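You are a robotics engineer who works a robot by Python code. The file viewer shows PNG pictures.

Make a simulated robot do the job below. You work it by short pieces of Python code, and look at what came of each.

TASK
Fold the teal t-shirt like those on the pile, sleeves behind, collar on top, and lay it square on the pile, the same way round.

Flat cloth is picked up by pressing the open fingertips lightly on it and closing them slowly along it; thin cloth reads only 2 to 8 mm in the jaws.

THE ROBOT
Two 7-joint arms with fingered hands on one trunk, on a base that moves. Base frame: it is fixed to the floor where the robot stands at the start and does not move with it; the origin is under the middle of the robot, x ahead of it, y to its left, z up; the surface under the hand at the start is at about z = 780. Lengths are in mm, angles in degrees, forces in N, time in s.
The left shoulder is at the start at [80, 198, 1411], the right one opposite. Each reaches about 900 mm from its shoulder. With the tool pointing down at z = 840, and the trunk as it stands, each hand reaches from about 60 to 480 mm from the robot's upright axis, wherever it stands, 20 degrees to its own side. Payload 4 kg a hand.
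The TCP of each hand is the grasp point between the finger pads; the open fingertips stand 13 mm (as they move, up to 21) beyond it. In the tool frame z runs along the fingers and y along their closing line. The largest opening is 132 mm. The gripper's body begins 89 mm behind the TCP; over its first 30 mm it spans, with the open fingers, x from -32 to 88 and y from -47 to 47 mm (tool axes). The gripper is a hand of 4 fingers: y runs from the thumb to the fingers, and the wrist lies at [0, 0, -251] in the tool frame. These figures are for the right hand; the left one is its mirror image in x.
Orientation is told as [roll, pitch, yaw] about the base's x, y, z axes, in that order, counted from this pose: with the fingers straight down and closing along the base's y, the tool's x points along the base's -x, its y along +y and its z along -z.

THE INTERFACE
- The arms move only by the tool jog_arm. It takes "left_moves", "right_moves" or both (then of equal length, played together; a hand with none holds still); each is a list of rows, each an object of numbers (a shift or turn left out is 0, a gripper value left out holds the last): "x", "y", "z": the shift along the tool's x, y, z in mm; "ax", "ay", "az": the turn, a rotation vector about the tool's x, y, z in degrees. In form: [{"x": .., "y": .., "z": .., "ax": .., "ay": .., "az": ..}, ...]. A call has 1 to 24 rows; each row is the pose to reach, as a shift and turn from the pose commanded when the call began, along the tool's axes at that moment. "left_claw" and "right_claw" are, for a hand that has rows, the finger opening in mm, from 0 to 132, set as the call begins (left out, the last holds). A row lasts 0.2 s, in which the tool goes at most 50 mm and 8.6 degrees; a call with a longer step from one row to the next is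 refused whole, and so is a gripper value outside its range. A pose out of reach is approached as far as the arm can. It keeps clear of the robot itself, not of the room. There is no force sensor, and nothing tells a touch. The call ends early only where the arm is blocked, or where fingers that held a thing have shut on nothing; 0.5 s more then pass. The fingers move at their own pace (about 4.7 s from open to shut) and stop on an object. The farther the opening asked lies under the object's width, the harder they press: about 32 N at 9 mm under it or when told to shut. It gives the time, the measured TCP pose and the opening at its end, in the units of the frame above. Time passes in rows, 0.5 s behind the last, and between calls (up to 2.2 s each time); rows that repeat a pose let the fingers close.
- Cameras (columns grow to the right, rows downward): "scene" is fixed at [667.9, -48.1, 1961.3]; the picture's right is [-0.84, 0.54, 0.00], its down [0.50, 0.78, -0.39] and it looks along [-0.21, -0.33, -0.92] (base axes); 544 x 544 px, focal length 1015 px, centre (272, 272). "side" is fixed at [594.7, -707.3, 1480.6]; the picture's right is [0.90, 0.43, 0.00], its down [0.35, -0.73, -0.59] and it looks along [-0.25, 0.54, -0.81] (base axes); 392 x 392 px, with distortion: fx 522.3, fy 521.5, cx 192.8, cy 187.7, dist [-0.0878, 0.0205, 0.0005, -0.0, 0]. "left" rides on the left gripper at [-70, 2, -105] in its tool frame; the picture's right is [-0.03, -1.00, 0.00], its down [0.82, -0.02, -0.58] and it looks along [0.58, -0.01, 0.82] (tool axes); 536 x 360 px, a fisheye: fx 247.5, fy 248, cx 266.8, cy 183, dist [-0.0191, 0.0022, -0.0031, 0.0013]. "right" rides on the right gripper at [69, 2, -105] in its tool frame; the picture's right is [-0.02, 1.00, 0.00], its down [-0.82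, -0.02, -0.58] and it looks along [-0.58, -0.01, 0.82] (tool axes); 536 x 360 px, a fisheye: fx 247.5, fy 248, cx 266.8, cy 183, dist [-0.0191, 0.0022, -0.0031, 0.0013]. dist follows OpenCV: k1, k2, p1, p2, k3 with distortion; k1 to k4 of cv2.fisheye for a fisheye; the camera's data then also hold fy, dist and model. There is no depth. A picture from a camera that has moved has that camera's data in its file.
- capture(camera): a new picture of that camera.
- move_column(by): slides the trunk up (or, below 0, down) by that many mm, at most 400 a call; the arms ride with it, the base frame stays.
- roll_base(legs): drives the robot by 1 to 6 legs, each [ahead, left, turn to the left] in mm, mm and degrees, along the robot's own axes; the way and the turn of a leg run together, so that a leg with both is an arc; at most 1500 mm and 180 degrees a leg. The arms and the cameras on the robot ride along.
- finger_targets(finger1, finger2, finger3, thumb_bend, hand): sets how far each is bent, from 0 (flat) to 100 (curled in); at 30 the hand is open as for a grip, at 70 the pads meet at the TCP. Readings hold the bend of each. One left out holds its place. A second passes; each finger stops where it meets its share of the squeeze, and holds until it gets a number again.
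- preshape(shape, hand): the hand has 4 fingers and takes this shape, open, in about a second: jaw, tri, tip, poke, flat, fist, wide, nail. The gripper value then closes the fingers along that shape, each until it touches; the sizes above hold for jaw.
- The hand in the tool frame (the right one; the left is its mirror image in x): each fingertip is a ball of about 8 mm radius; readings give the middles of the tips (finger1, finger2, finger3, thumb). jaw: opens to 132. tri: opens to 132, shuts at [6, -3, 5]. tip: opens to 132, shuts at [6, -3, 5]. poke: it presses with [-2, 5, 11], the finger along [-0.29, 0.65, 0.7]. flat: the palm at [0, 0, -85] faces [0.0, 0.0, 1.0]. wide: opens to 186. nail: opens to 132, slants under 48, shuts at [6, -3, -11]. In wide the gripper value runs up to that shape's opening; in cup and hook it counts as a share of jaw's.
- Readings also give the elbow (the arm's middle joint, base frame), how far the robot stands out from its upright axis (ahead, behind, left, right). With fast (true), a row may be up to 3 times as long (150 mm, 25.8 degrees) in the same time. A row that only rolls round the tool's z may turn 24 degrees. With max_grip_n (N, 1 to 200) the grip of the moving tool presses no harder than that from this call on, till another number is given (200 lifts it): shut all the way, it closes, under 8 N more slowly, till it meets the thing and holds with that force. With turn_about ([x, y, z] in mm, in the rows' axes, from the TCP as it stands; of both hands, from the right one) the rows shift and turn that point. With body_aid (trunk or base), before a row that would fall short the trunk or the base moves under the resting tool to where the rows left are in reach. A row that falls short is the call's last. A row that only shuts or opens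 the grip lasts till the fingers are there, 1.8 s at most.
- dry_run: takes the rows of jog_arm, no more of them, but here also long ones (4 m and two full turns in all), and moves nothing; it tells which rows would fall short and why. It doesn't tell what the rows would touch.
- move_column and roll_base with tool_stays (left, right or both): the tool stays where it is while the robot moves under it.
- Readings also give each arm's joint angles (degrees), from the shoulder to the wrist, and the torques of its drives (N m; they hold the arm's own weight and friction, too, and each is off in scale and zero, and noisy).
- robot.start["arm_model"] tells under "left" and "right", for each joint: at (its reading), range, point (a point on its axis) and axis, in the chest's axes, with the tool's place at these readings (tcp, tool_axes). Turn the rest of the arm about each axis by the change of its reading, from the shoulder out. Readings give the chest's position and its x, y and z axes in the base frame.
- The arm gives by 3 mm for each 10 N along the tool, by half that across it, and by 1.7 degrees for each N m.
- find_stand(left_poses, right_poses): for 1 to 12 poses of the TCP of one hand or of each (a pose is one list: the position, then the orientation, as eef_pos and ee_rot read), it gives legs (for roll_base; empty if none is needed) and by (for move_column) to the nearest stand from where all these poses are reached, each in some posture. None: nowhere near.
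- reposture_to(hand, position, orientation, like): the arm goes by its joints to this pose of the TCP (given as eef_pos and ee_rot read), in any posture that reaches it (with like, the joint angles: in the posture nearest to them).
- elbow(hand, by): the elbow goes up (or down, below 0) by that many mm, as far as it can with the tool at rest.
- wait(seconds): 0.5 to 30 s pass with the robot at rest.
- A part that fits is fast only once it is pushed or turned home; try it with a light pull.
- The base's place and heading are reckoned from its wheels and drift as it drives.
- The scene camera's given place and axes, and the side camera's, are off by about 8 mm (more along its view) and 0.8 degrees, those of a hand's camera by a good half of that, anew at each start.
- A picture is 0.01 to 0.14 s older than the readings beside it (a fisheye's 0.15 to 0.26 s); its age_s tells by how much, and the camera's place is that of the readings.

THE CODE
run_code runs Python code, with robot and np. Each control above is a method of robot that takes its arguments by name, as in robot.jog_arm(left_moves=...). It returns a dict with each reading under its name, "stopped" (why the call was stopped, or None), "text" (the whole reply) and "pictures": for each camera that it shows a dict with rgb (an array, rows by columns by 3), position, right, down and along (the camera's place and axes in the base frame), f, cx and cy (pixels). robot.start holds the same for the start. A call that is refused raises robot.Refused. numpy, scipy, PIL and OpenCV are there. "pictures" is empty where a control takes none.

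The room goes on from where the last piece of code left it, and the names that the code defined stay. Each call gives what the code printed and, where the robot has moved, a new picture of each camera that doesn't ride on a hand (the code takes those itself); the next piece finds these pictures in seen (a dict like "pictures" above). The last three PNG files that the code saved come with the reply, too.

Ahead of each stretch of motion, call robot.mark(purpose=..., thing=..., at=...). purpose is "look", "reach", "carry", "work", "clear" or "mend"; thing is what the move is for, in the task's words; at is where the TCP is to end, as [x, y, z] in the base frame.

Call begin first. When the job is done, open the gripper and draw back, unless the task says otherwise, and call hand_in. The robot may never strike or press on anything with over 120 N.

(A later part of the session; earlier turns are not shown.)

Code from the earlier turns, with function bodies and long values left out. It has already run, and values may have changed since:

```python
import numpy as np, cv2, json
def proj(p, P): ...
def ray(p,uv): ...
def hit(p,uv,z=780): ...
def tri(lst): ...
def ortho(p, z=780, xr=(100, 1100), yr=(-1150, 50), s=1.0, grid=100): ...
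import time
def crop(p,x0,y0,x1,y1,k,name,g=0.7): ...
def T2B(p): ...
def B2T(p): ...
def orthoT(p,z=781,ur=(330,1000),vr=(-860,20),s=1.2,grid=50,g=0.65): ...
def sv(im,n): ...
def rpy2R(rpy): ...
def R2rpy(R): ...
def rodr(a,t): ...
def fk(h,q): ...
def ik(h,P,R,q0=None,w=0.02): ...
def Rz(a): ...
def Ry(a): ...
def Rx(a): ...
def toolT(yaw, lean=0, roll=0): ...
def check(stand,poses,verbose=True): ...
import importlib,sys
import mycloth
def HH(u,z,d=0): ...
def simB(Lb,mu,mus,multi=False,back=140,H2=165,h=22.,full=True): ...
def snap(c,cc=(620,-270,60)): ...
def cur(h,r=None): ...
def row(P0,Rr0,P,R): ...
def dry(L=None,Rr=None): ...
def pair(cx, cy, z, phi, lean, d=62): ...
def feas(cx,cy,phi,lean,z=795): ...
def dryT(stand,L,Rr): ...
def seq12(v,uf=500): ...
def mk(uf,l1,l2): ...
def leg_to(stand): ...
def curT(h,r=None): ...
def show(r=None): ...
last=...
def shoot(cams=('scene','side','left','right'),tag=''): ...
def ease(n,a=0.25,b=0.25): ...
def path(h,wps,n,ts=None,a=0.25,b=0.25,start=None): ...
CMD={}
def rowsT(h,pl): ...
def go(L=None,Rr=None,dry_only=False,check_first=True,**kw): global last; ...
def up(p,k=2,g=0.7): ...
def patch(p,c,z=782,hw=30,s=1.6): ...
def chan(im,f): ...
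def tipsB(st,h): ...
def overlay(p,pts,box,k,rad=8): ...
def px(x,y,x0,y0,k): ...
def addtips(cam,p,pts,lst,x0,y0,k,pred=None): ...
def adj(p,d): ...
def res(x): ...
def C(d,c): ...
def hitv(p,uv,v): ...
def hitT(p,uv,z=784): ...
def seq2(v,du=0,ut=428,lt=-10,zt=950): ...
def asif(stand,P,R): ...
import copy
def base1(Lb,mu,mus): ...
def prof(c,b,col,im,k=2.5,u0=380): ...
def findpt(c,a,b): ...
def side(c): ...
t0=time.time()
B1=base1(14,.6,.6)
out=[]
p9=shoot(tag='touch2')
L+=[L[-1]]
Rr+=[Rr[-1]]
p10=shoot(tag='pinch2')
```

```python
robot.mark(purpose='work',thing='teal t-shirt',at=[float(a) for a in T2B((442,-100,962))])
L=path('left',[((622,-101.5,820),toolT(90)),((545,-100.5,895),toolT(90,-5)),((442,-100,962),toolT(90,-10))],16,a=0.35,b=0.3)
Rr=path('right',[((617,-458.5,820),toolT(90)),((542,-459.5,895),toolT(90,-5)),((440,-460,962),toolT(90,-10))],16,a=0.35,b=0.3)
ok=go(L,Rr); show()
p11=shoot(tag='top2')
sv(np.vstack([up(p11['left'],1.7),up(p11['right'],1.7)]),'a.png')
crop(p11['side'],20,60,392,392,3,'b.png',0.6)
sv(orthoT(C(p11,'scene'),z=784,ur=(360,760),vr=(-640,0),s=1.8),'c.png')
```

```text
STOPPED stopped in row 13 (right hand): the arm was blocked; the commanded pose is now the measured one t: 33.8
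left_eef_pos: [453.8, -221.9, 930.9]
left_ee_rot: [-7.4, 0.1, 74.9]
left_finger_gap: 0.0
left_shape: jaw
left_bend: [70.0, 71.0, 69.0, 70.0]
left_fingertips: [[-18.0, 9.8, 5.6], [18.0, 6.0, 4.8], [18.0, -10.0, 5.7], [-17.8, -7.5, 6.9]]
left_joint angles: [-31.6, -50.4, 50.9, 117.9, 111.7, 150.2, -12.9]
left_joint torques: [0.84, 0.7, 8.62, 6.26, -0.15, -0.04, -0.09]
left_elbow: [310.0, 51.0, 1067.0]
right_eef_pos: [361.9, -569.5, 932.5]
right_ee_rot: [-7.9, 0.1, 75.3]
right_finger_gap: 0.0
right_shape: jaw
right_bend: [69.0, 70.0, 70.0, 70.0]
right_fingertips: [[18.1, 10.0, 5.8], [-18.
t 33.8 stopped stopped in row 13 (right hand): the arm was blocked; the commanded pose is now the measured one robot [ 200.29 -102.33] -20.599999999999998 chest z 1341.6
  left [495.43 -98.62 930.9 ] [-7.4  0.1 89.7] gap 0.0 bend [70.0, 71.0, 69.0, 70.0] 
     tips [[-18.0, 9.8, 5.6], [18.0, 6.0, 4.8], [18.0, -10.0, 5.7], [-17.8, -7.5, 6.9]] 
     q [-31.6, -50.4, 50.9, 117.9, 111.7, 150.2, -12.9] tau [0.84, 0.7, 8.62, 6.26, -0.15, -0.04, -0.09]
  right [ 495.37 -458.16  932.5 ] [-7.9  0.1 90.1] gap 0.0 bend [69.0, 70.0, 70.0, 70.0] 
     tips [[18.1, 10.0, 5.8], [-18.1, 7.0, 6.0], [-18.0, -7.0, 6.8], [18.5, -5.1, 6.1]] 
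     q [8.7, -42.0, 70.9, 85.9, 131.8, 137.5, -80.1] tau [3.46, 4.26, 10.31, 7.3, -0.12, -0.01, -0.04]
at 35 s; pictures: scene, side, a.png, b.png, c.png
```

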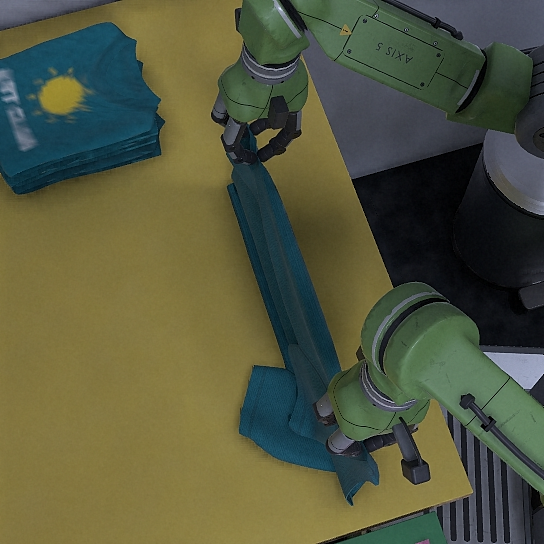

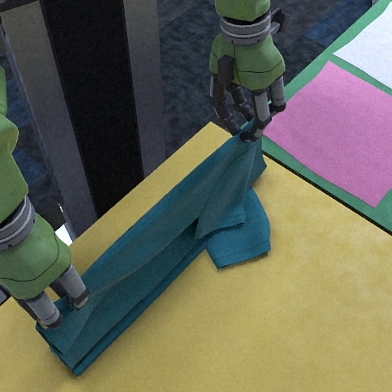

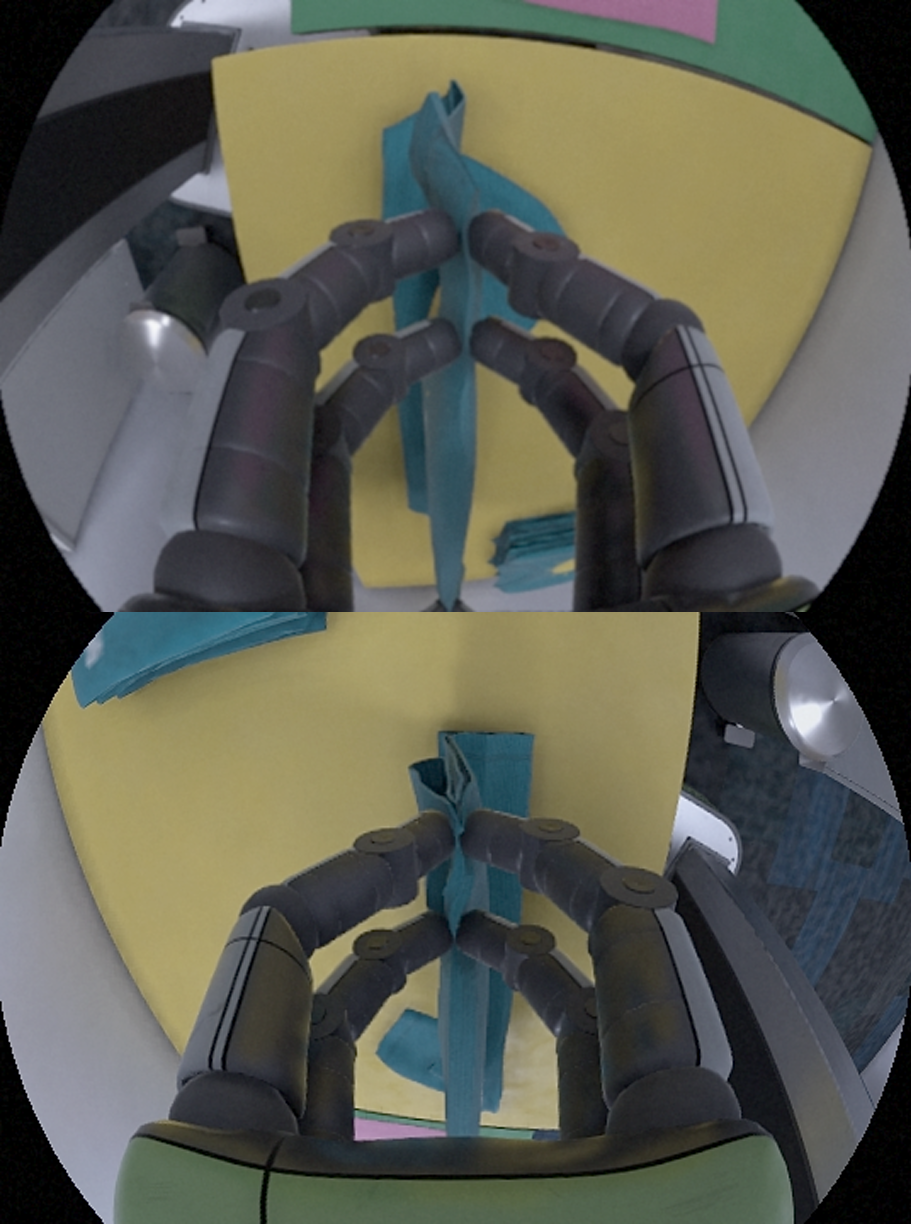

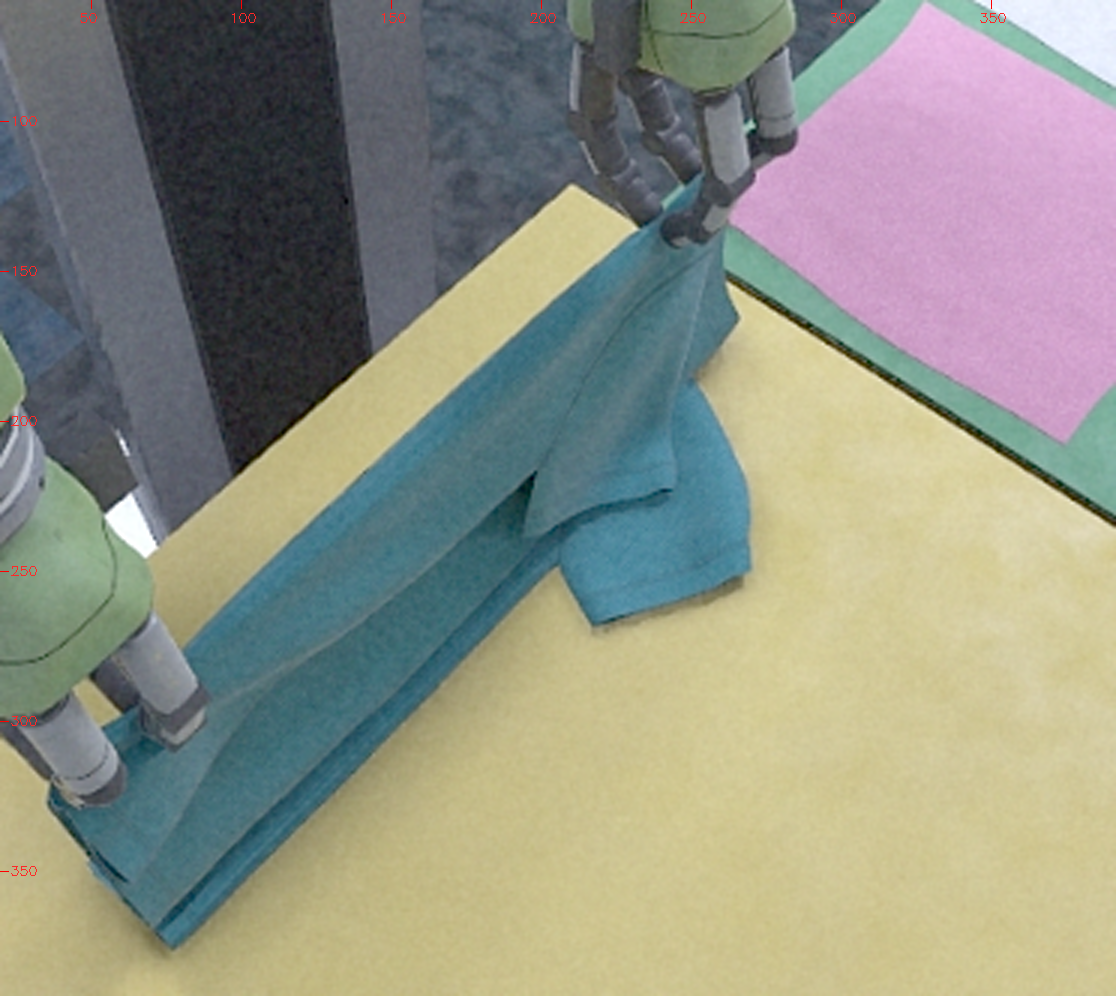

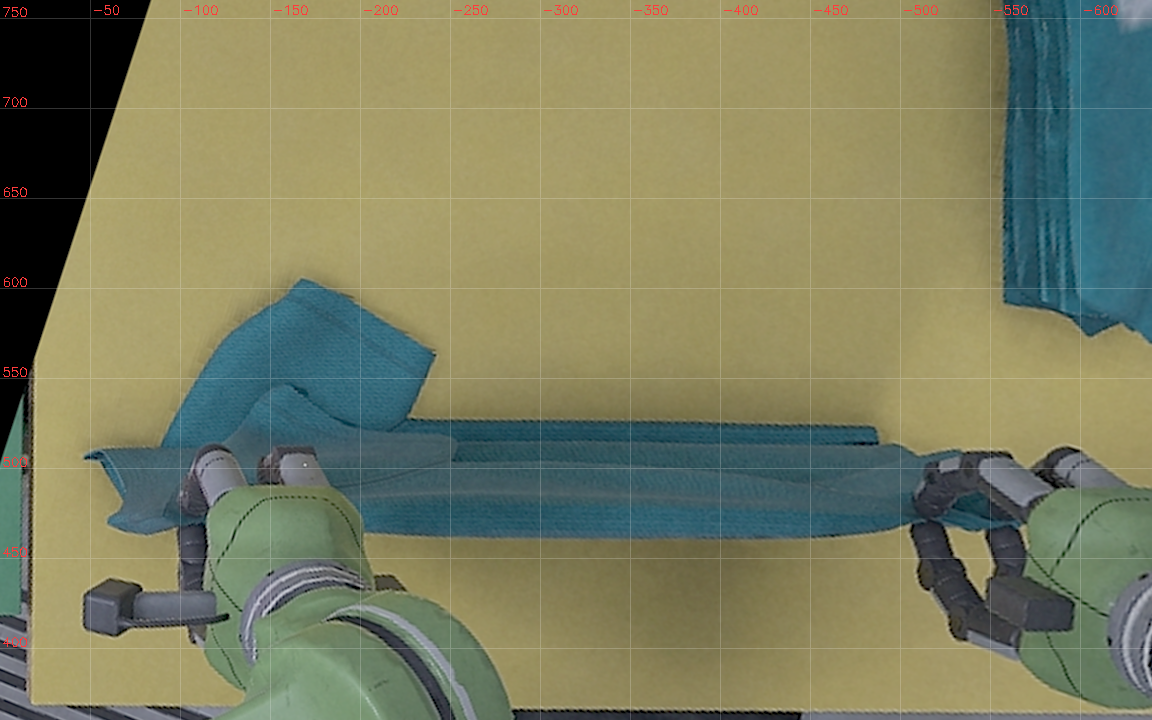

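```python
print(last['text'])
print([ (np.round(p).tolist()) for p,R in Rr[9:]])
CMD.clear()
for h in ('left','right'): CMD[h]=curT(h)
st=(200.3,-102.3,-20.6,1341.6)
q=np.array(last['right_joint angles'])
for P,R in Rr[10:]:
    Rs=Rz(st[2]); q,e=ik('right',Rs.T@(P-[st[0],st[1],st[3]]),Rs.T@R,q); pts=fk('right',q)[2]
    print(np.round(P),round(e,1),np.round(q),'J3',np.round(pts[2]),'elbow',np.round(pts[3]))
q=np.array(last['left_joint angles'])
for P,R in L[10:]:
    Rs=Rz(st[2]); q,e=ik('left',Rs.T@(P-[st[0],st[1],st[3]]),Rs.T@R,q); pts=fk('left',q)[2]
    print(np.round(P),round(e,1),np.round(q),'J3',np.round(pts[2]),'elbow',np.round(pts[3]),'wrist',np.round(pts[5]))
```

```text
t: 33.8
left_eef_pos: [453.8, -221.9, 930.9]
left_ee_rot: [-7.4, 0.1, 74.9]
left_finger_gap: 0.0
left_shape: jaw
left_bend: [70.0, 71.0, 69.0, 70.0]
left_fingertips: [[-18.0, 9.8, 5.6], [18.0, 6.0, 4.8], [18.0, -10.0, 5.7], [-17.8, -7.5, 6.9]]
left_joint angles: [-31.6, -50.4, 50.9, 117.9, 111.7, 150.2, -12.9]
left_joint torques: [0.84, 0.7, 8.62, 6.26, -0.15, -0.04, -0.09]
left_elbow: [310.0, 51.0, 1067.0]
right_eef_pos: [361.9, -569.5, 932.5]
right_ee_rot: [-7.9, 0.1, 75.3]
right_finger_gap: 0.0
right_shape: jaw
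right_bend: [69.0, 70.0, 70.0, 70.0]
right_fingertips: [[18.1, 10.0, 5.8], [-18.1, 7.0, 6.0], [-18.0, -7.0, 6.8], [18.5, -5.1, 6.1]]
right_joint angles: [8.7, -42.0, 70.9, 85.9, 131.8, 137.5, -80.1]
right_joint torques: [3.46, 4.26, 10.31, 7.3, -0.12, -0.01, -0.04]
right_elbow: [118.0, -356.0, 1087.0]
left joints allow a turn about the tool's z of: [170.0, -190.0]
right joints allow a turn about the tool's z of: [270.0, -10.0]
trunk travel left (down, up): [-751.0, 89.0]
robot x, y, heading: [167.5, -150.1, -35.4]
stands out: [450.0, 280.0, 340.0, 330.0]
chest position: [167.6, -149.7, 1341.6]
chest axes: [[0.8156, -0.5786, -0.0011], [0.5786, 0.8156, 0.0002], [0.0008, -0.0008, 1.0]]
stopped in row 13 (right hand): the arm was blocked; the commanded pose is now the measured one
[[516.0, -460.0, 915.0], [499.0, -460.0, 927.0], [482.0, -460.0, 938.0], [465.0, -460.0, 948.0], [452.0, -460.0, 956.0], [443.0, -460.0, 960.0], [440.0, -460.0, 962.0]]
[ 499. -460.  927.] 0.0 [  9. -40.  70.  84. 132. 137. -80.] J3 [ -29. -180. -128.] elbow [  85. -197. -255.]
[ 482. -460.  938.] 0.0 [ 11. -45.  72.  88. 132. 139. -82.] J3 [ -38. -174. -119.] elbow [  69. -195. -251.]
[ 465. -460.  948.] 0.0 [ 13. -49.  74.  91. 132. 139. -85.] J3 [ -46. -168. -110.] elbow [  55. -191. -247.]
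[ 452. -460.  956.] 0.0 [ 15. -52.  75.  94. 132. 140. -87.] J3 [ -51. -162. -102.] elbow [  44. -187. -243.]
[ 443. -460.  960.] 0.0 [ 16. -55.  76.  96. 132. 140. -89.] J3 [ -54. -158.  -97.] elbow [  36. -184. -241.]
[ 440. -460.  962.] 0.0 [ 17. -55.  76.  97. 132. 141. -89.] J3 [ -54. -156.  -95.] elbow [  34. -183. -240.]
[ 501. -100.  927.] 0.0 [-30. -49.  51. 116. 112. 150. -13.] J3 [ -31.  263. -111.] elbow [   5.  242. -277.] wrist [ 252.   97. -165.]
[ 484. -100.  938.] 0.0 [-35. -52.  52. 119. 109. 152. -11.] J3 [ -30.  276. -103.] elbow [   0.  254. -271.] wrist [ 232.   89. -155.]
[ 467. -100.  948.] 0.0 [-41. -55.  54. 121. 106. 154.  -8.] J3 [-26. 289. -96.] elbow [  -1.  267. -265.] wrist [ 213.   83. -145.]
[ 454. -100.  956.] 0.0 [-45. -57.  56. 122. 103. 156.  -6.] J3 [-21. 300. -91.] elbow [   0.  278. -260.] wrist [ 198.   77. -138.]
[ 445. -100.  960.] 0.0 [-49. -59.  57. 122. 101. 158.  -4.] J3 [-17. 307. -87.] elbow [   2.  285. -256.] wrist [ 188.   73. -134.]
[ 442. -100.  962.] 0.0 [-50. -60.  57. 123. 101. 158.  -3.] J3 [-15. 310. -85.] elbow [   3.  288. -255.] wrist [ 185.   72. -132.]
at 35 s; pictures: none, as the robot has not moved
```

```python
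robot.mark(purpose='work',thing='teal t-shirt',at=[float(a) for a in T2B((440,-99,961))])
last=robot.roll_base(legs=[[-51.5,-19.4,0]]); print(last['stopped'])
if not last['stopped']:
    last=robot.move_column(by=30)
show()
for h in ('left','right'): CMD[h]=curT(h)
p12=shoot(tag='top2b')
sv(np.vstack([up(p12['left'],1.7),up(p12['right'],1.7)]),'a.png')
crop(p12['side'],0,50,330,392,3.2,'b.png',0.6)
sv(orthoT(C(p12,'scene'),z=784,ur=(330,730),vr=(-640,0),s=1.8),'c.png')
```

```text
None
t 38.8 stopped None robot [148.05 -97.62] -20.7 chest z 1368.0
  left [441.97 -98.67 961.3 ] [-7.4  0.1 89.7] gap 0.0 bend [70.0, 71.0, 69.0, 70.0] 
     tips [[-18.0, 9.8, 5.6], [18.0, 6.0, 4.8], [18.0, -10.0, 5.7], [-17.8, -7.5, 6.9]] 
     q [-31.5, -51.3, 52.9, 117.1, 111.3, 150.7, -13.4] tau [0.57, -0.1, 8.79, 6.21, -0.27, 0.03, -0.08]
  right [ 441.36 -458.47  962.1 ] [-7.9  0.1 90. ] gap 0.0 bend [69.0, 70.0, 70.0, 70.0] 
     tips [[18.1, 10.0, 5.8], [-18.1, 7.0, 6.0], [-18.0, -7.0, 6.8], [18.5, -5.1, 6.1]] 
     q [8.8, -41.5, 70.6, 86.3, 130.8, 139.0, -81.1] tau [3.44, 5.17, 10.99, 7.39, -0.13, -0.03, -0.05]
at 40 s; pictures: scene, side, a.png, b.png, c.png
```

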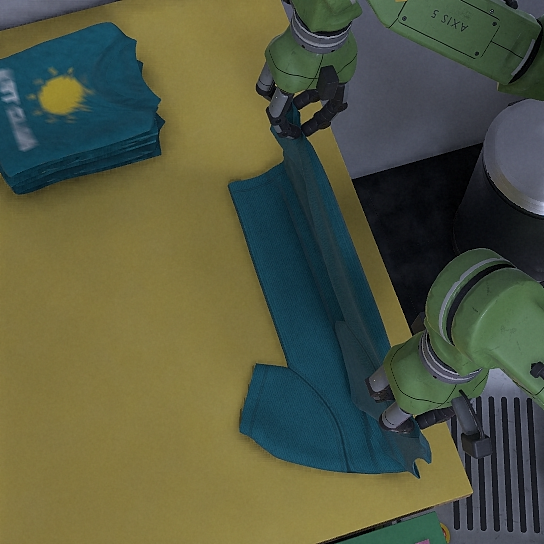

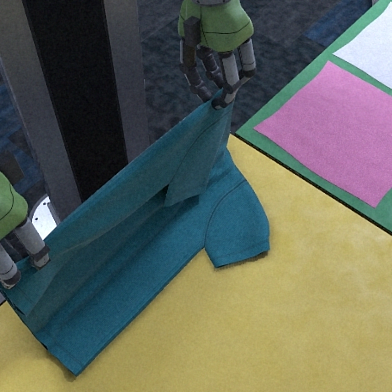

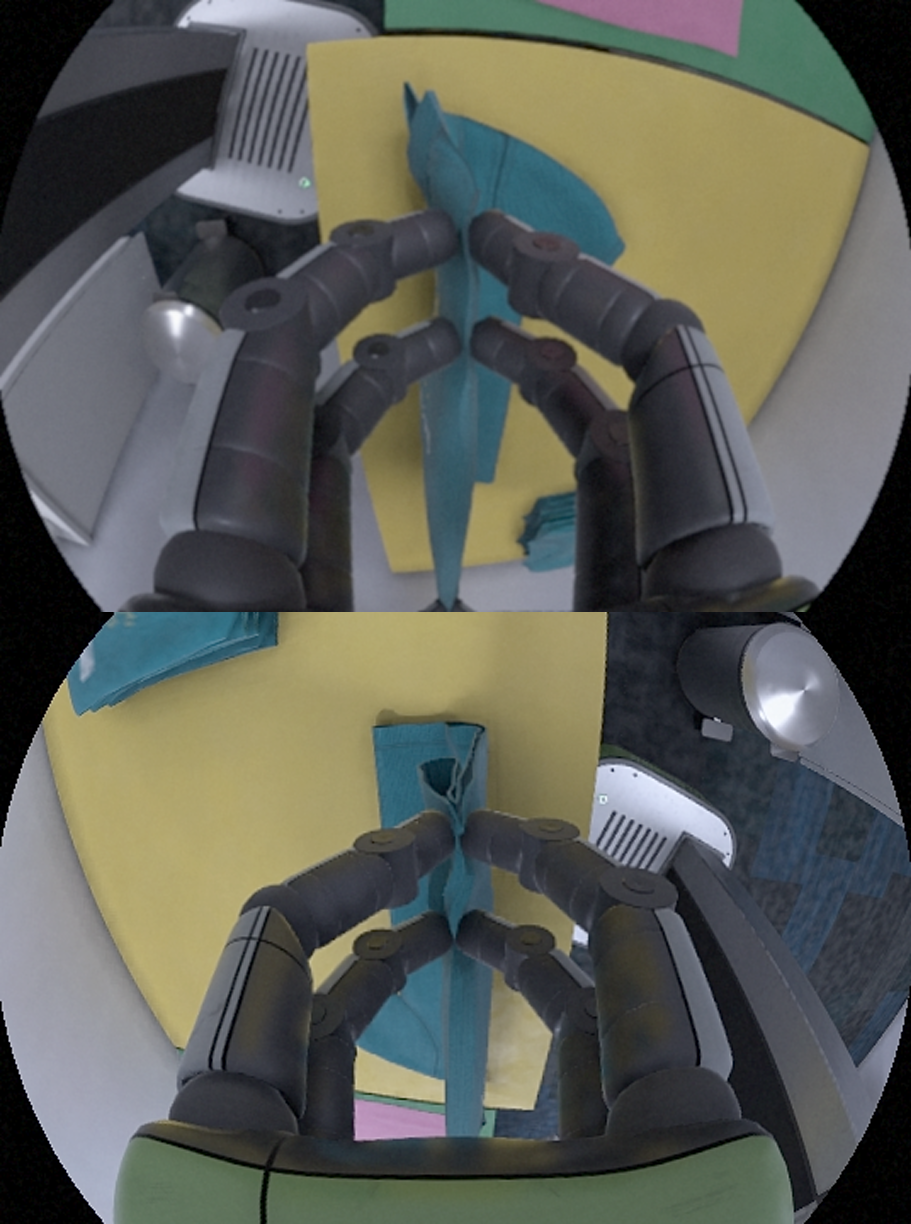

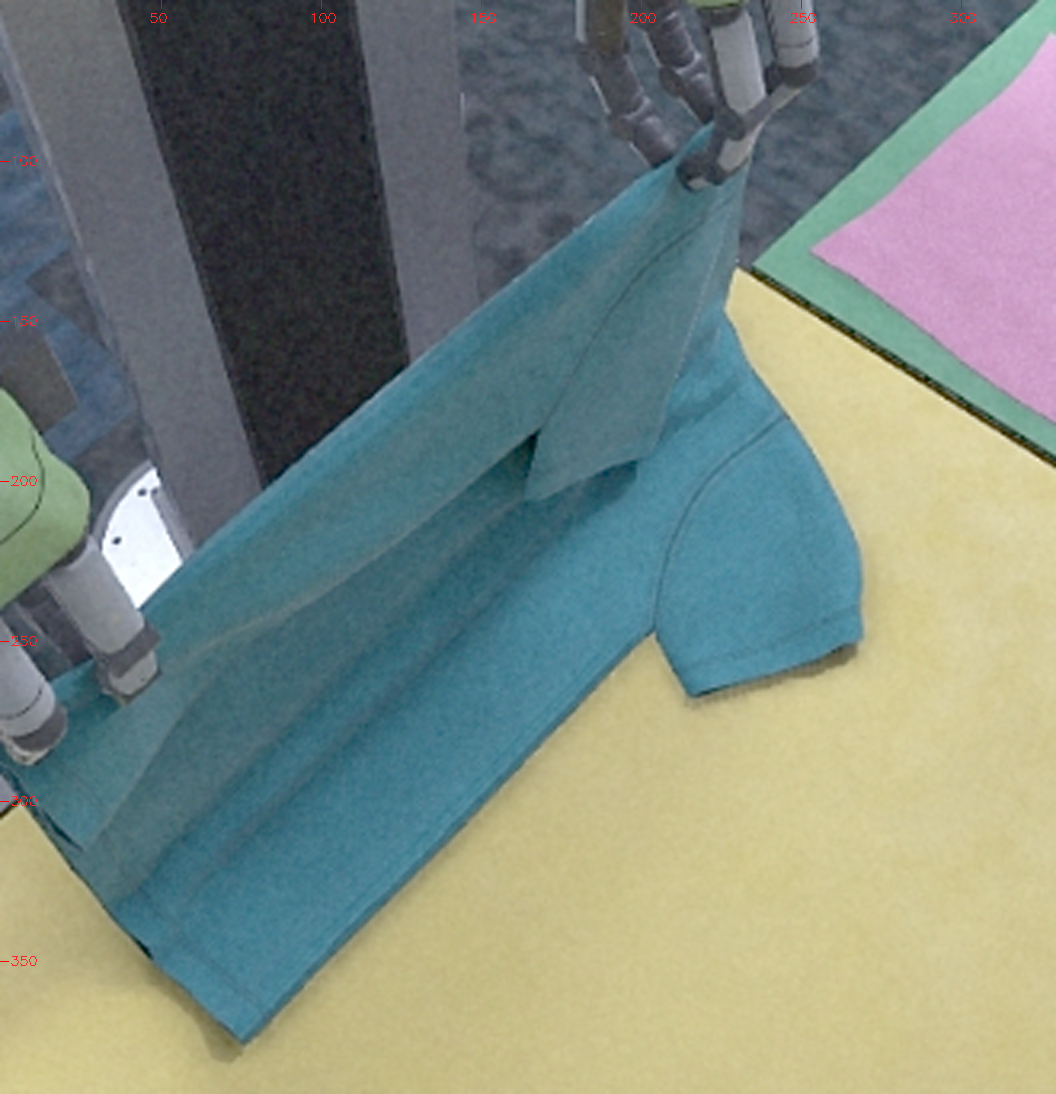

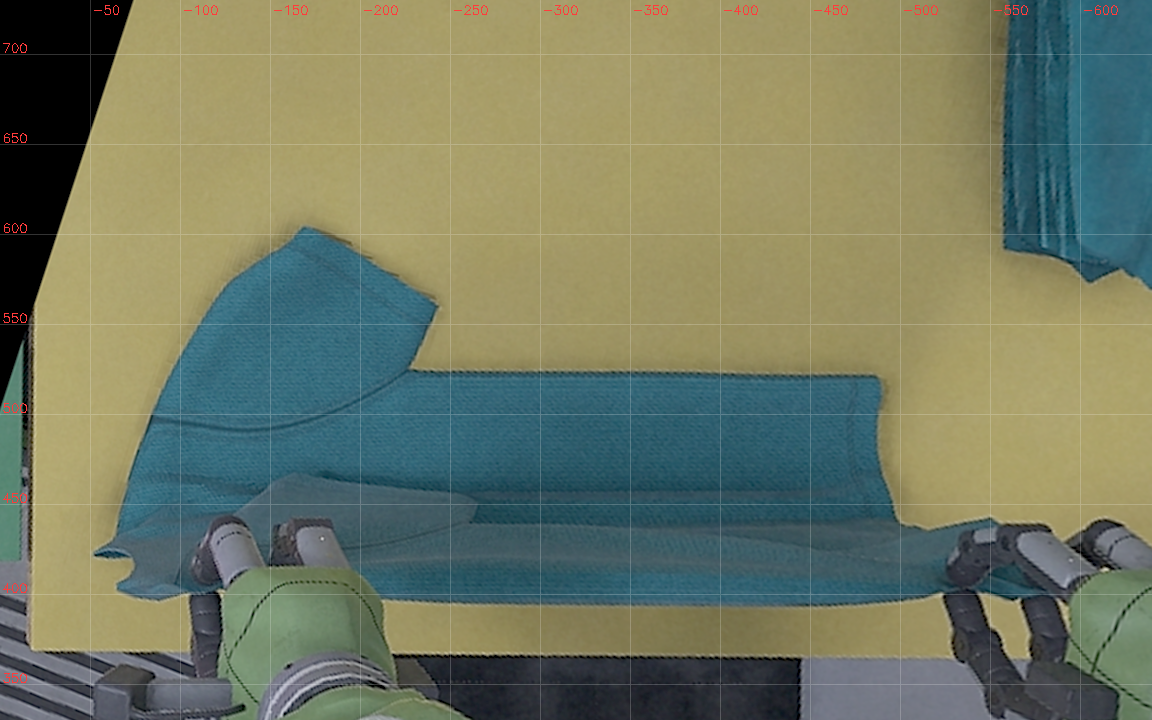

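```python
robot.mark(purpose='work',thing='teal t-shirt',at=[float(a) for a in T2B((619,-99,806))])
L=path('left',[((524,-98.7,858),toolT(90,4)),((620,-99,806),toolT(90,15))],17,a=0.2,b=0.3)
Rr=path('right',[((522,-458.5,858),toolT(90,4)),((616,-458.5,806),toolT(90,15))],17,a=0.2,b=0.3)
go(L+[((636,-99,815),toolT(90,10))],Rr+[((632,-458.5,815),toolT(90,10))],dry_only=True)
ok=go(L,Rr); show()
p13=shoot(tag='lay2')
sv(np.vstack([up(p13['left'],1.7),up(p13['right'],1.7)]),'a.png')
crop(p13['side'],20,120,392,392,3,'b.png',0.6)
sv(orthoT(C(p13,'scene'),z=790,ur=(380,760),vr=(-580,0),s=2),'c.png')
```

```text
DRY: every row is in reach
left fingertips at the last pose, as now bent (base frame): [[585.0, -238.0, 811.0], [577.0, -273.0, 811.0], [593.0, -278.0, 807.0], [600.0, -242.0, 808.0]]
right fingertips at the last pose, as now bent (base frame): [[478.0, -619.0, 812.0], [490.0, -585.0, 811.0], [504.0, -588.0, 809.0], [494.0, -623.0, 809.0]]
t 44.7 stopped None robot [148.05 -97.62] -20.7 chest z 1367.8
  left [620.08 -99.09 805.5 ] [14.8  0.  90. ] gap 0.0 bend [69.0, 71.0, 69.0, 70.0] 
     tips [[-18.7, 8.8, 6.2], [18.0, 6.0, 4.8], [18.2, -9.4, 5.6], [-18.1, -7.3, 4.6]] 
     q [-0.8, 0.3, 28.8, 63.8, 135.0, 135.3, -28.2] tau [0.52, 10.01, 11.88, 6.65, -0.04, 0.28, -0.04]
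  right [ 616.09 -457.81  807.  ] [14.6 -0.1 90.1] gap 0.0 bend [69.0, 70.0, 70.0, 70.0] 
     tips [[18.1, 10.0, 5.8], [-18.1, 7.0, 6.0], [-18.0, -7.0, 6.8], [18.5, -5.1, 6.1]] 
     q [-5.4, 37.7, 13.7, 24.9, 140.7, 110.1, -50.5] tau [2.26, 17.23, 11.26, 6.72, -0.12, 0.2, 0.01]
at 46 s; pictures: scene, side, a.png, b.png, c.png
```

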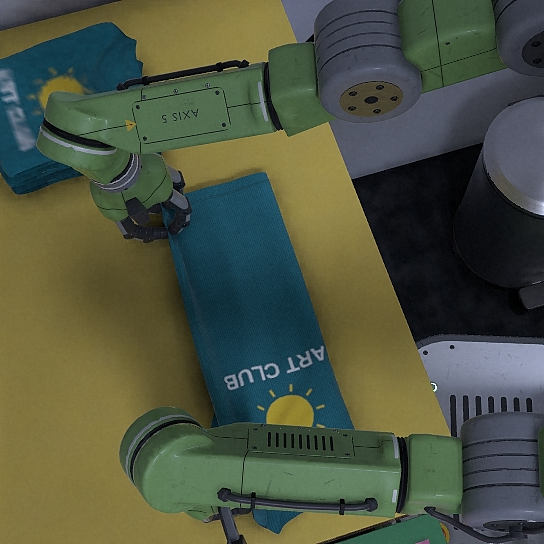

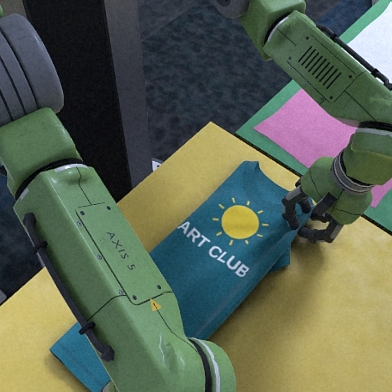

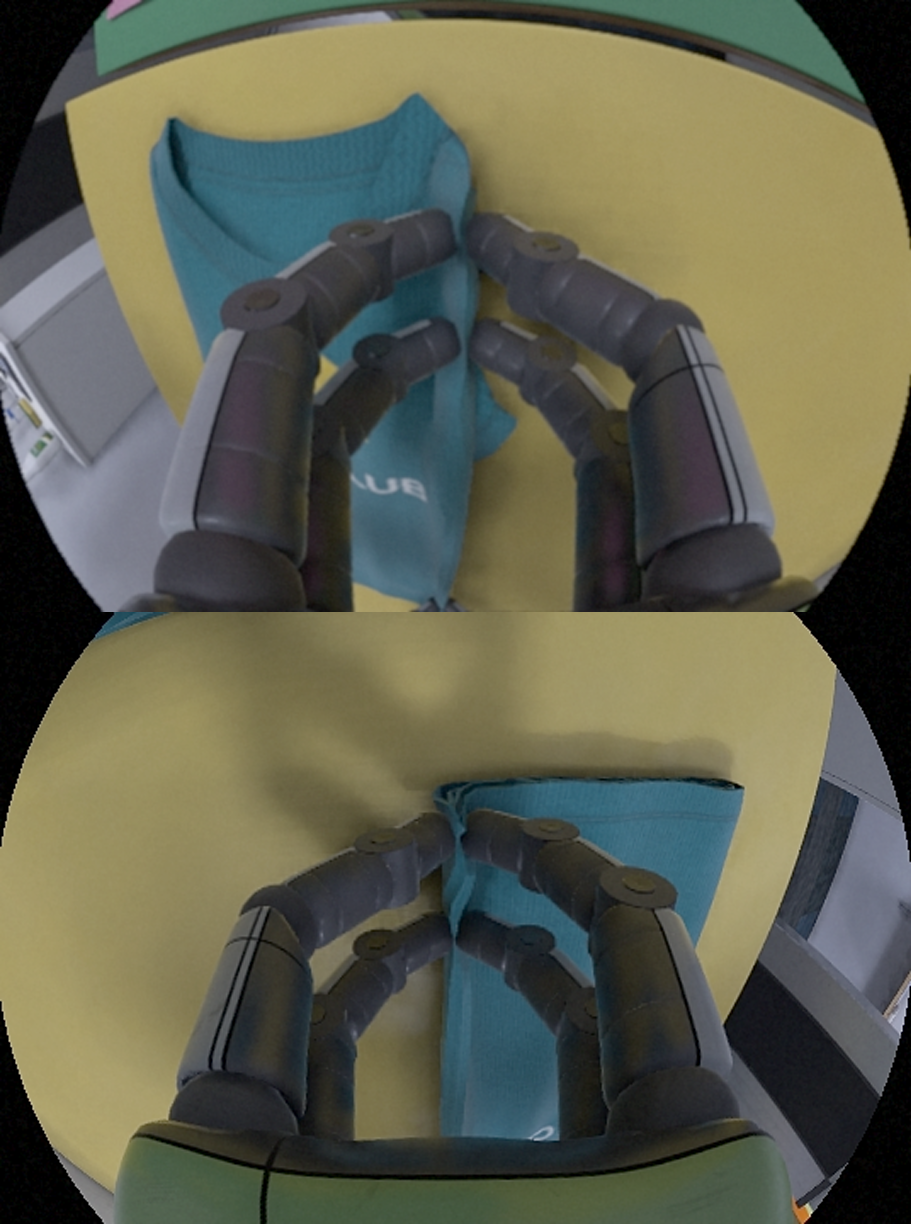

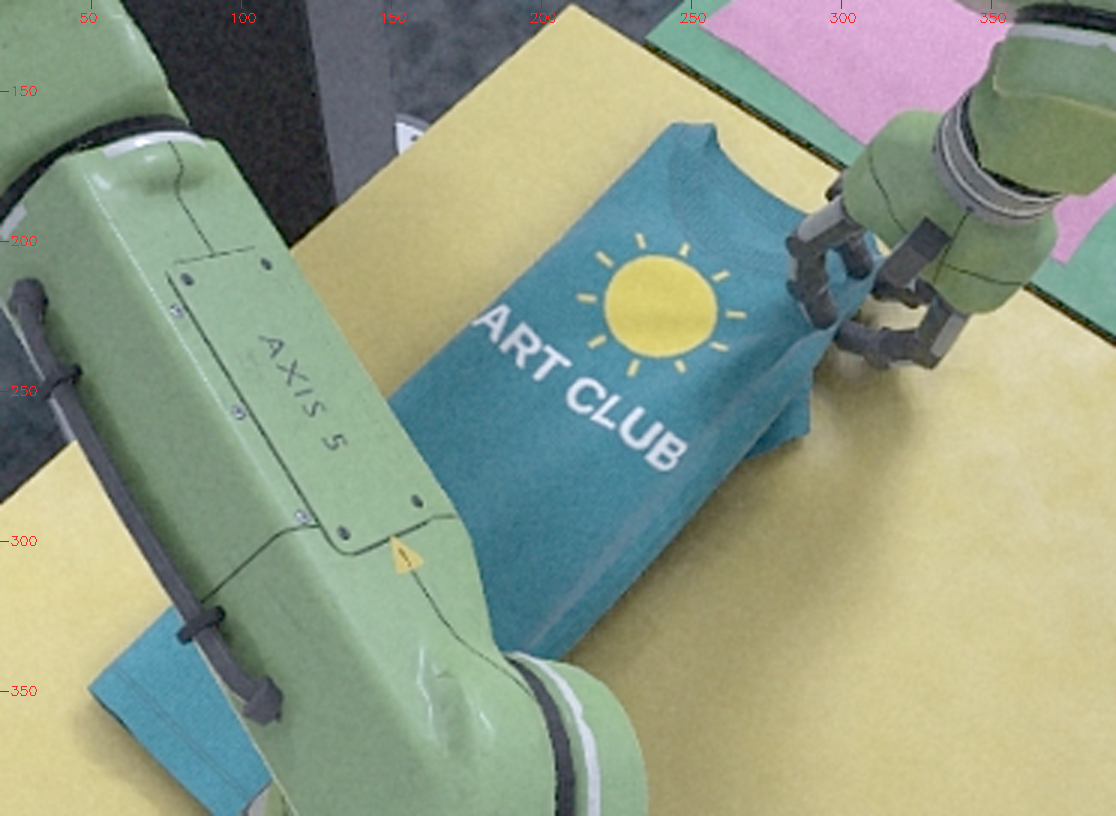

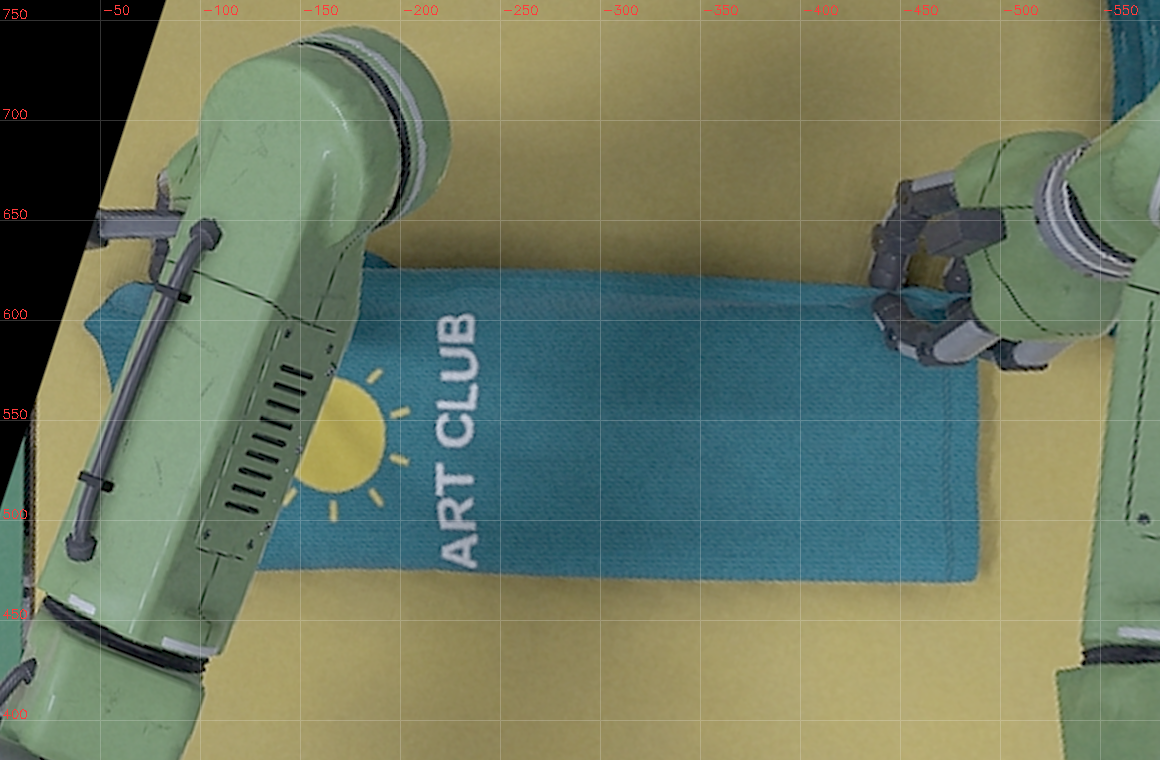

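```python
src2=r'''
import numpy as np, mycloth, copy, pickle, sys
def HH(u,z,d=0): return [(u,-98+d,z),(u,-456-d,z)]
def findpt(c,a,b):
    Tm=c.P[c.T]; M=np.concatenate([Tm.transpose(0,2,1),np.ones((len(Tm),1,3))],1); w=np.linalg.solve(M,np.tile([a,b,1.],(len(Tm),1))[...,None])[...,0]
    j=np.argmax(w.min(1)); return w[j]@c.x[c.T[j]]
def top_state(Lb,h=16.,H=176):
    # first flap face down on the table, body upright, second side hanging from the pinch
    c=mycloth.Cloth(Lb=Lb,mu=.8,mus=.3,h=h,th=3.5,dt=4e-4)
    a=c.P[:,0]; x=np.zeros_like(c.x); x[:,1]=c.P[:,1]; A=80.  # grid line
    r=20.; s=a+166; Lv=H+6-r; Lt=(A+166)-Lv-np.pi*r/2; u0=524-Lt
    for i,t in enumerate(s):
        if t<=Lt: x[i,0],x[i,2]=524-t,1.75
        elif t<=Lt+np.pi*r/2: f=(t-Lt)/r; x[i,0],x[i,2]=u0-r*np.sin(f),1.75+r*(1-np.cos(f))
        elif a[i]<=A+1e-6: x[i,0],x[i,2]=u0-r,1.75+r+t-Lt-np.pi*r/2
        else: d=a[i]-A; x[i,0],x[i,2]=u0-r+0.3*d,1.75+H+6-0.954*d
    c.x=x; own=np.where(c.P[:,1]>-270,0,1); m=(np.abs(a-A)<3)&((np.abs(c.P[:,1]+98)<26)|(np.abs(c.P[:,1]+456)<26))
    c.pins=np.where(m)[0]; c.own=own[m]; c.H=np.array(HH(u0-r,H),float); c.loc=x[m]-c.H[c.own]; c.tgt=x[m].copy(); c.R=np.eye(3)
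    c.run(.4); return c
def measure(c):
    out=[]
    for b in (-200,-320,-470):
        aa=np.arange(-130,-20,2.); p=np.array([findpt(c,t,b) for t in aa]); k=p[:,0]<p[:,0].min()+1.5
        out.append(float(findpt(c,0,b)[0]-p[:,0].min()))
    return np.round(out),round(findpt(c,-166,-350)[0]),np.round([findpt(c,258,-148)[0]-findpt(c,0,-148)[0],findpt(c,166,-350)[0]-findpt(c,0,-350)[0]])
'''
open('sim2.py','w').write(src2); import sim2; importlib.reload(sim2)
t0=time.time(); TOP={}
def follow(c,pts,speed=85.):
    for u,z in pts:
        d=np.hypot(u-c.H[0,0],z-c.H[0,2]); c.move(HH(u,z,0.7),max(d/speed,.05))
for Lb in (14,18):
    c=sim2.top_state(Lb,H=168); print(c.H[0],len(c.pins)); follow(c,[(446,168)]); c.run(.3); TOP[Lb]=c
    for mu,mus in ((.25,.8),(.45,.8)):
        c=copy.deepcopy(TOP[Lb]); c.mu,c.mus=mu,mus
        follow(c,[(480,115),(523,72),(570,42),(612,20)]); print(Lb,mu,mus,sim2.measure(c),round(time.time()-t0))
```

```text
[443.42 -98.   168.  ] 6
14 0.25 0.8 (array([63., 64., 64.]), 570, array([42.,  6.])) 5
14 0.45 0.8 (array([80., 80., 80.]), 538, array([36., -5.])) 9
[443.42 -98.   168.  ] 6
18 0.25 0.8 (array([64., 64., 64.]), 570, array([42.,  5.])) 14
18 0.45 0.8 (array([79., 79., 76.]), 541, array([35., -6.])) 18
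at 46 s; pictures: none, as the robot has not moved
```

```python
findpt=sim2.findpt
def prof(c,b,col,im,k=1.3,u0=400):
    lim=250 if b>-200 else 165
    pf=np.array([findpt(c,t,b) for t in np.arange(-lim,lim+1,5.)])
    cv2.polylines(im,[np.c_[(pf[:,0]-u0)*k,im.shape[0]-8-pf[:,2]*k].astype(np.int32)],False,col,1,cv2.LINE_AA)
def side(c,txt=''):
    im=np.full((270,380,3),255,np.uint8); prof(c,-150,(255,0,0),im); prof(c,-300,(0,150,0),im); prof(c,-470,(0,0,255),im)
    cv2.putText(im,f'{txt} flap {findpt(c,-166,-350)[0]:.0f}',(100,15),0,0.45,(0,0,0),1); return im
t0=time.time(); out=[]
for pts,spd in (([(480,115),(523,72),(570,42),(612,20)],85),([(490,160),(560,120),(620,62),(690,18)],85),([(490,160),(560,120),(610,62),(650,18)],400)):
    c=copy.deepcopy(TOP[14]); c.mu,c.mus=.28,.8; r=[]
    for p in pts:
        follow(c,[p],spd); r.append(side(c))
    c.run(.3); print(pts,spd,sim2.measure(c),round(time.time()-t0)); out.append(np.hstack(r))
sv(np.vstack(out),'a.png')
```

```text
[(480, 115), (523, 72), (570, 42), (612, 20)] 85 (array([64., 62., 64.]), 570, array([39.,  4.])) 5
[(490, 160), (560, 120), (620, 62), (690, 18)] 85 (array([96., 96., 96.]), 587, array([-58.,   6.])) 11
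[(490, 160), (560, 120), (610, 62), (650, 18)] 400 (array([96., 95., 96.]), 551, array([-59.,   9.])) 13
at 46 s; pictures: a.png
```

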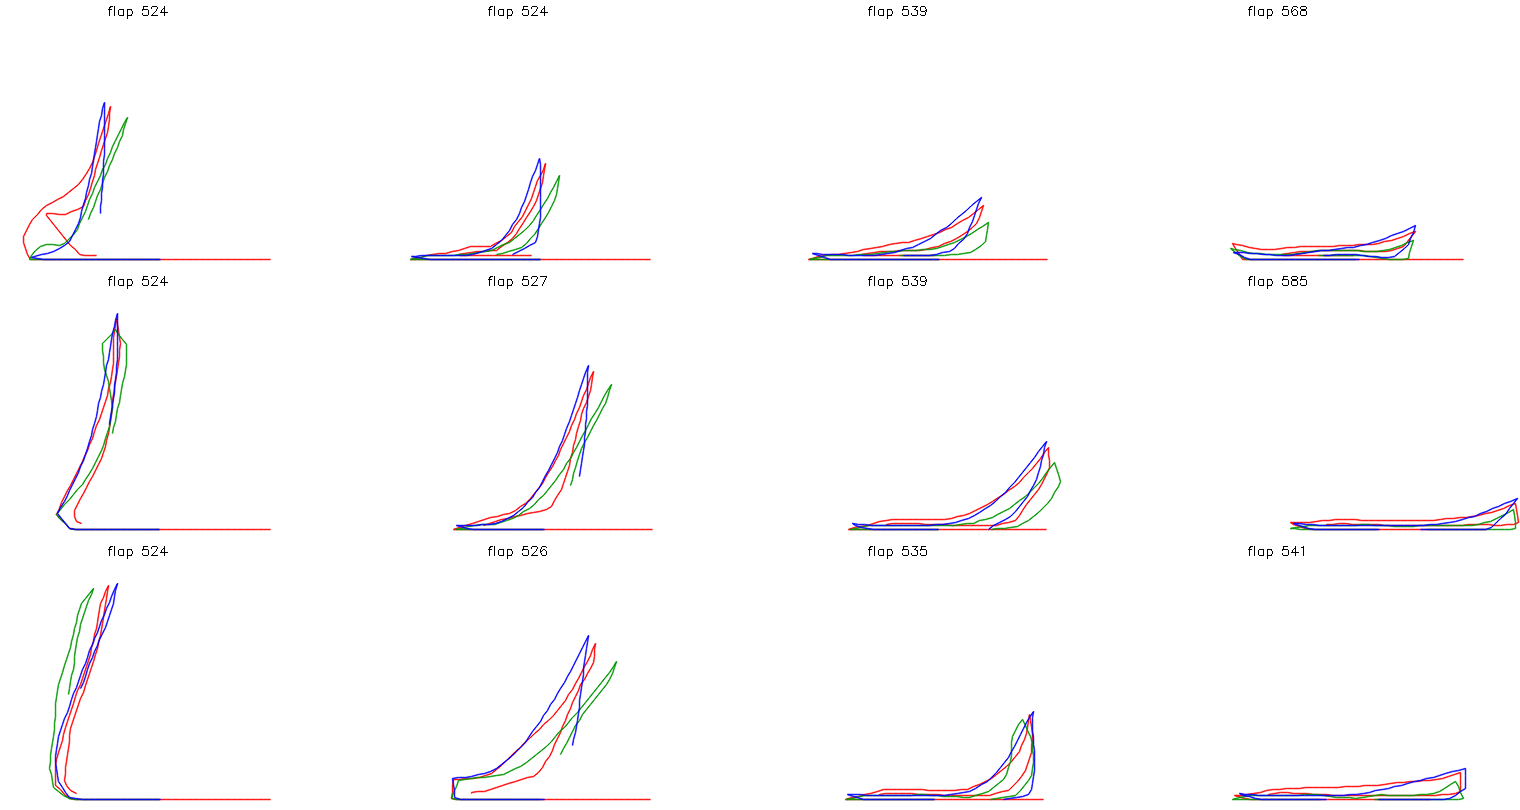

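```python
t0=time.time(); out=[]
c=sim2.top_state(14,h=80/6,H=168); c.dt=3e-4; follow(c,[(445,168)]); c.run(.3); TOPf=c; print(c.n,time.time()-t0)
for K in (77,105,120,135):
    c=copy.deepcopy(TOPf); c.mu,c.mus=.28,.8; r=[]
    # apex height = z+6
    pts=[(524+K-166,160),(524+K-116,110),(524+K-71,65),(524+K-71+75,20)] if K>80 else [(480,115),(523,72),(570,42),(612,20)]
    for p in pts:
        follow(c,[p],100); r.append(side(c,f'K{K}'))
    c.run(.2); print(K,pts,sim2.measure(c),round(time.time()-t0)); out.append(np.hstack(r))
sv(np.vstack(out),'a.png')
for ue,le in ((650,5),(660,0),(650,10)):
    go([((560,-99,900),toolT(90)),((ue+3,-99,806),toolT(90,le)),((ue+18,-99,815),toolT(90,le))],[((560,-458,900),toolT(90)),((ue,-458,806),toolT(90,le)),((ue+15,-458,815),toolT(90,le))],dry_only=True)
```

```text
813 1.2999799251556396
77 [(480, 115), (523, 72), (570, 42), (612, 20)] (array([77., 70., 64.]), 555, array([-34.,   6.])) 7
105 [(463, 160), (513, 110), (558, 65), (633, 20)] (array([79., 80., 79.]), 561, array([-38.,   4.])) 12
120 [(478, 160), (528, 110), (573, 65), (648, 20)] (array([84., 78., 80.]), 575, array([-37.,   3.])) 18
135 [(493, 160), (543, 110), (588, 65), (663, 20)] (array([91., 80., 80.]), 583, array([-36.,   2.])) 25
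DRY: every row is in reach
left fingertips at the last pose, as now bent (base frame): [[616.0, -246.0, 810.0], [609.0, -282.0, 810.0], [624.0, -286.0, 808.0], [631.0, -250.0, 809.0]]
right fingertips at the last pose, as now bent (base frame): [[511.0, -627.0, 811.0], [523.0, -593.0, 811.0], [536.0, -596.0, 809.0], [526.0, -631.0, 810.0]]
DRY: every row is in reach
left fingertips at the last pose, as now bent (base frame): [[626.0, -249.0, 809.0], [619.0, -284.0, 810.0], [634.0, -288.0, 809.0], [641.0, -253.0, 810.0]]
right fingertips at the last pose, as now bent (base frame): [[521.0, -629.0, 810.0], [533.0, -595.0, 810.0], [547.0, -599.0, 810.0], [536.0, -633.0, 810.0]]
DRY: every row is in reach
left fingertips at the last pose, as now bent (base frame): [[615.0, -246.0, 810.0], [608.0, -282.0, 811.0], [623.0, -286.0, 807.0], [631.0, -250.0, 809.0]]
right fingertips at the last pose, as now bent (base frame): [[510.0, -627.0, 812.0], [522.0, -592.0, 811.0], [536.0, -596.0, 809.0], [526.0, -631.0, 809.0]]
at 49 s; pictures: scene, side, a.png
```

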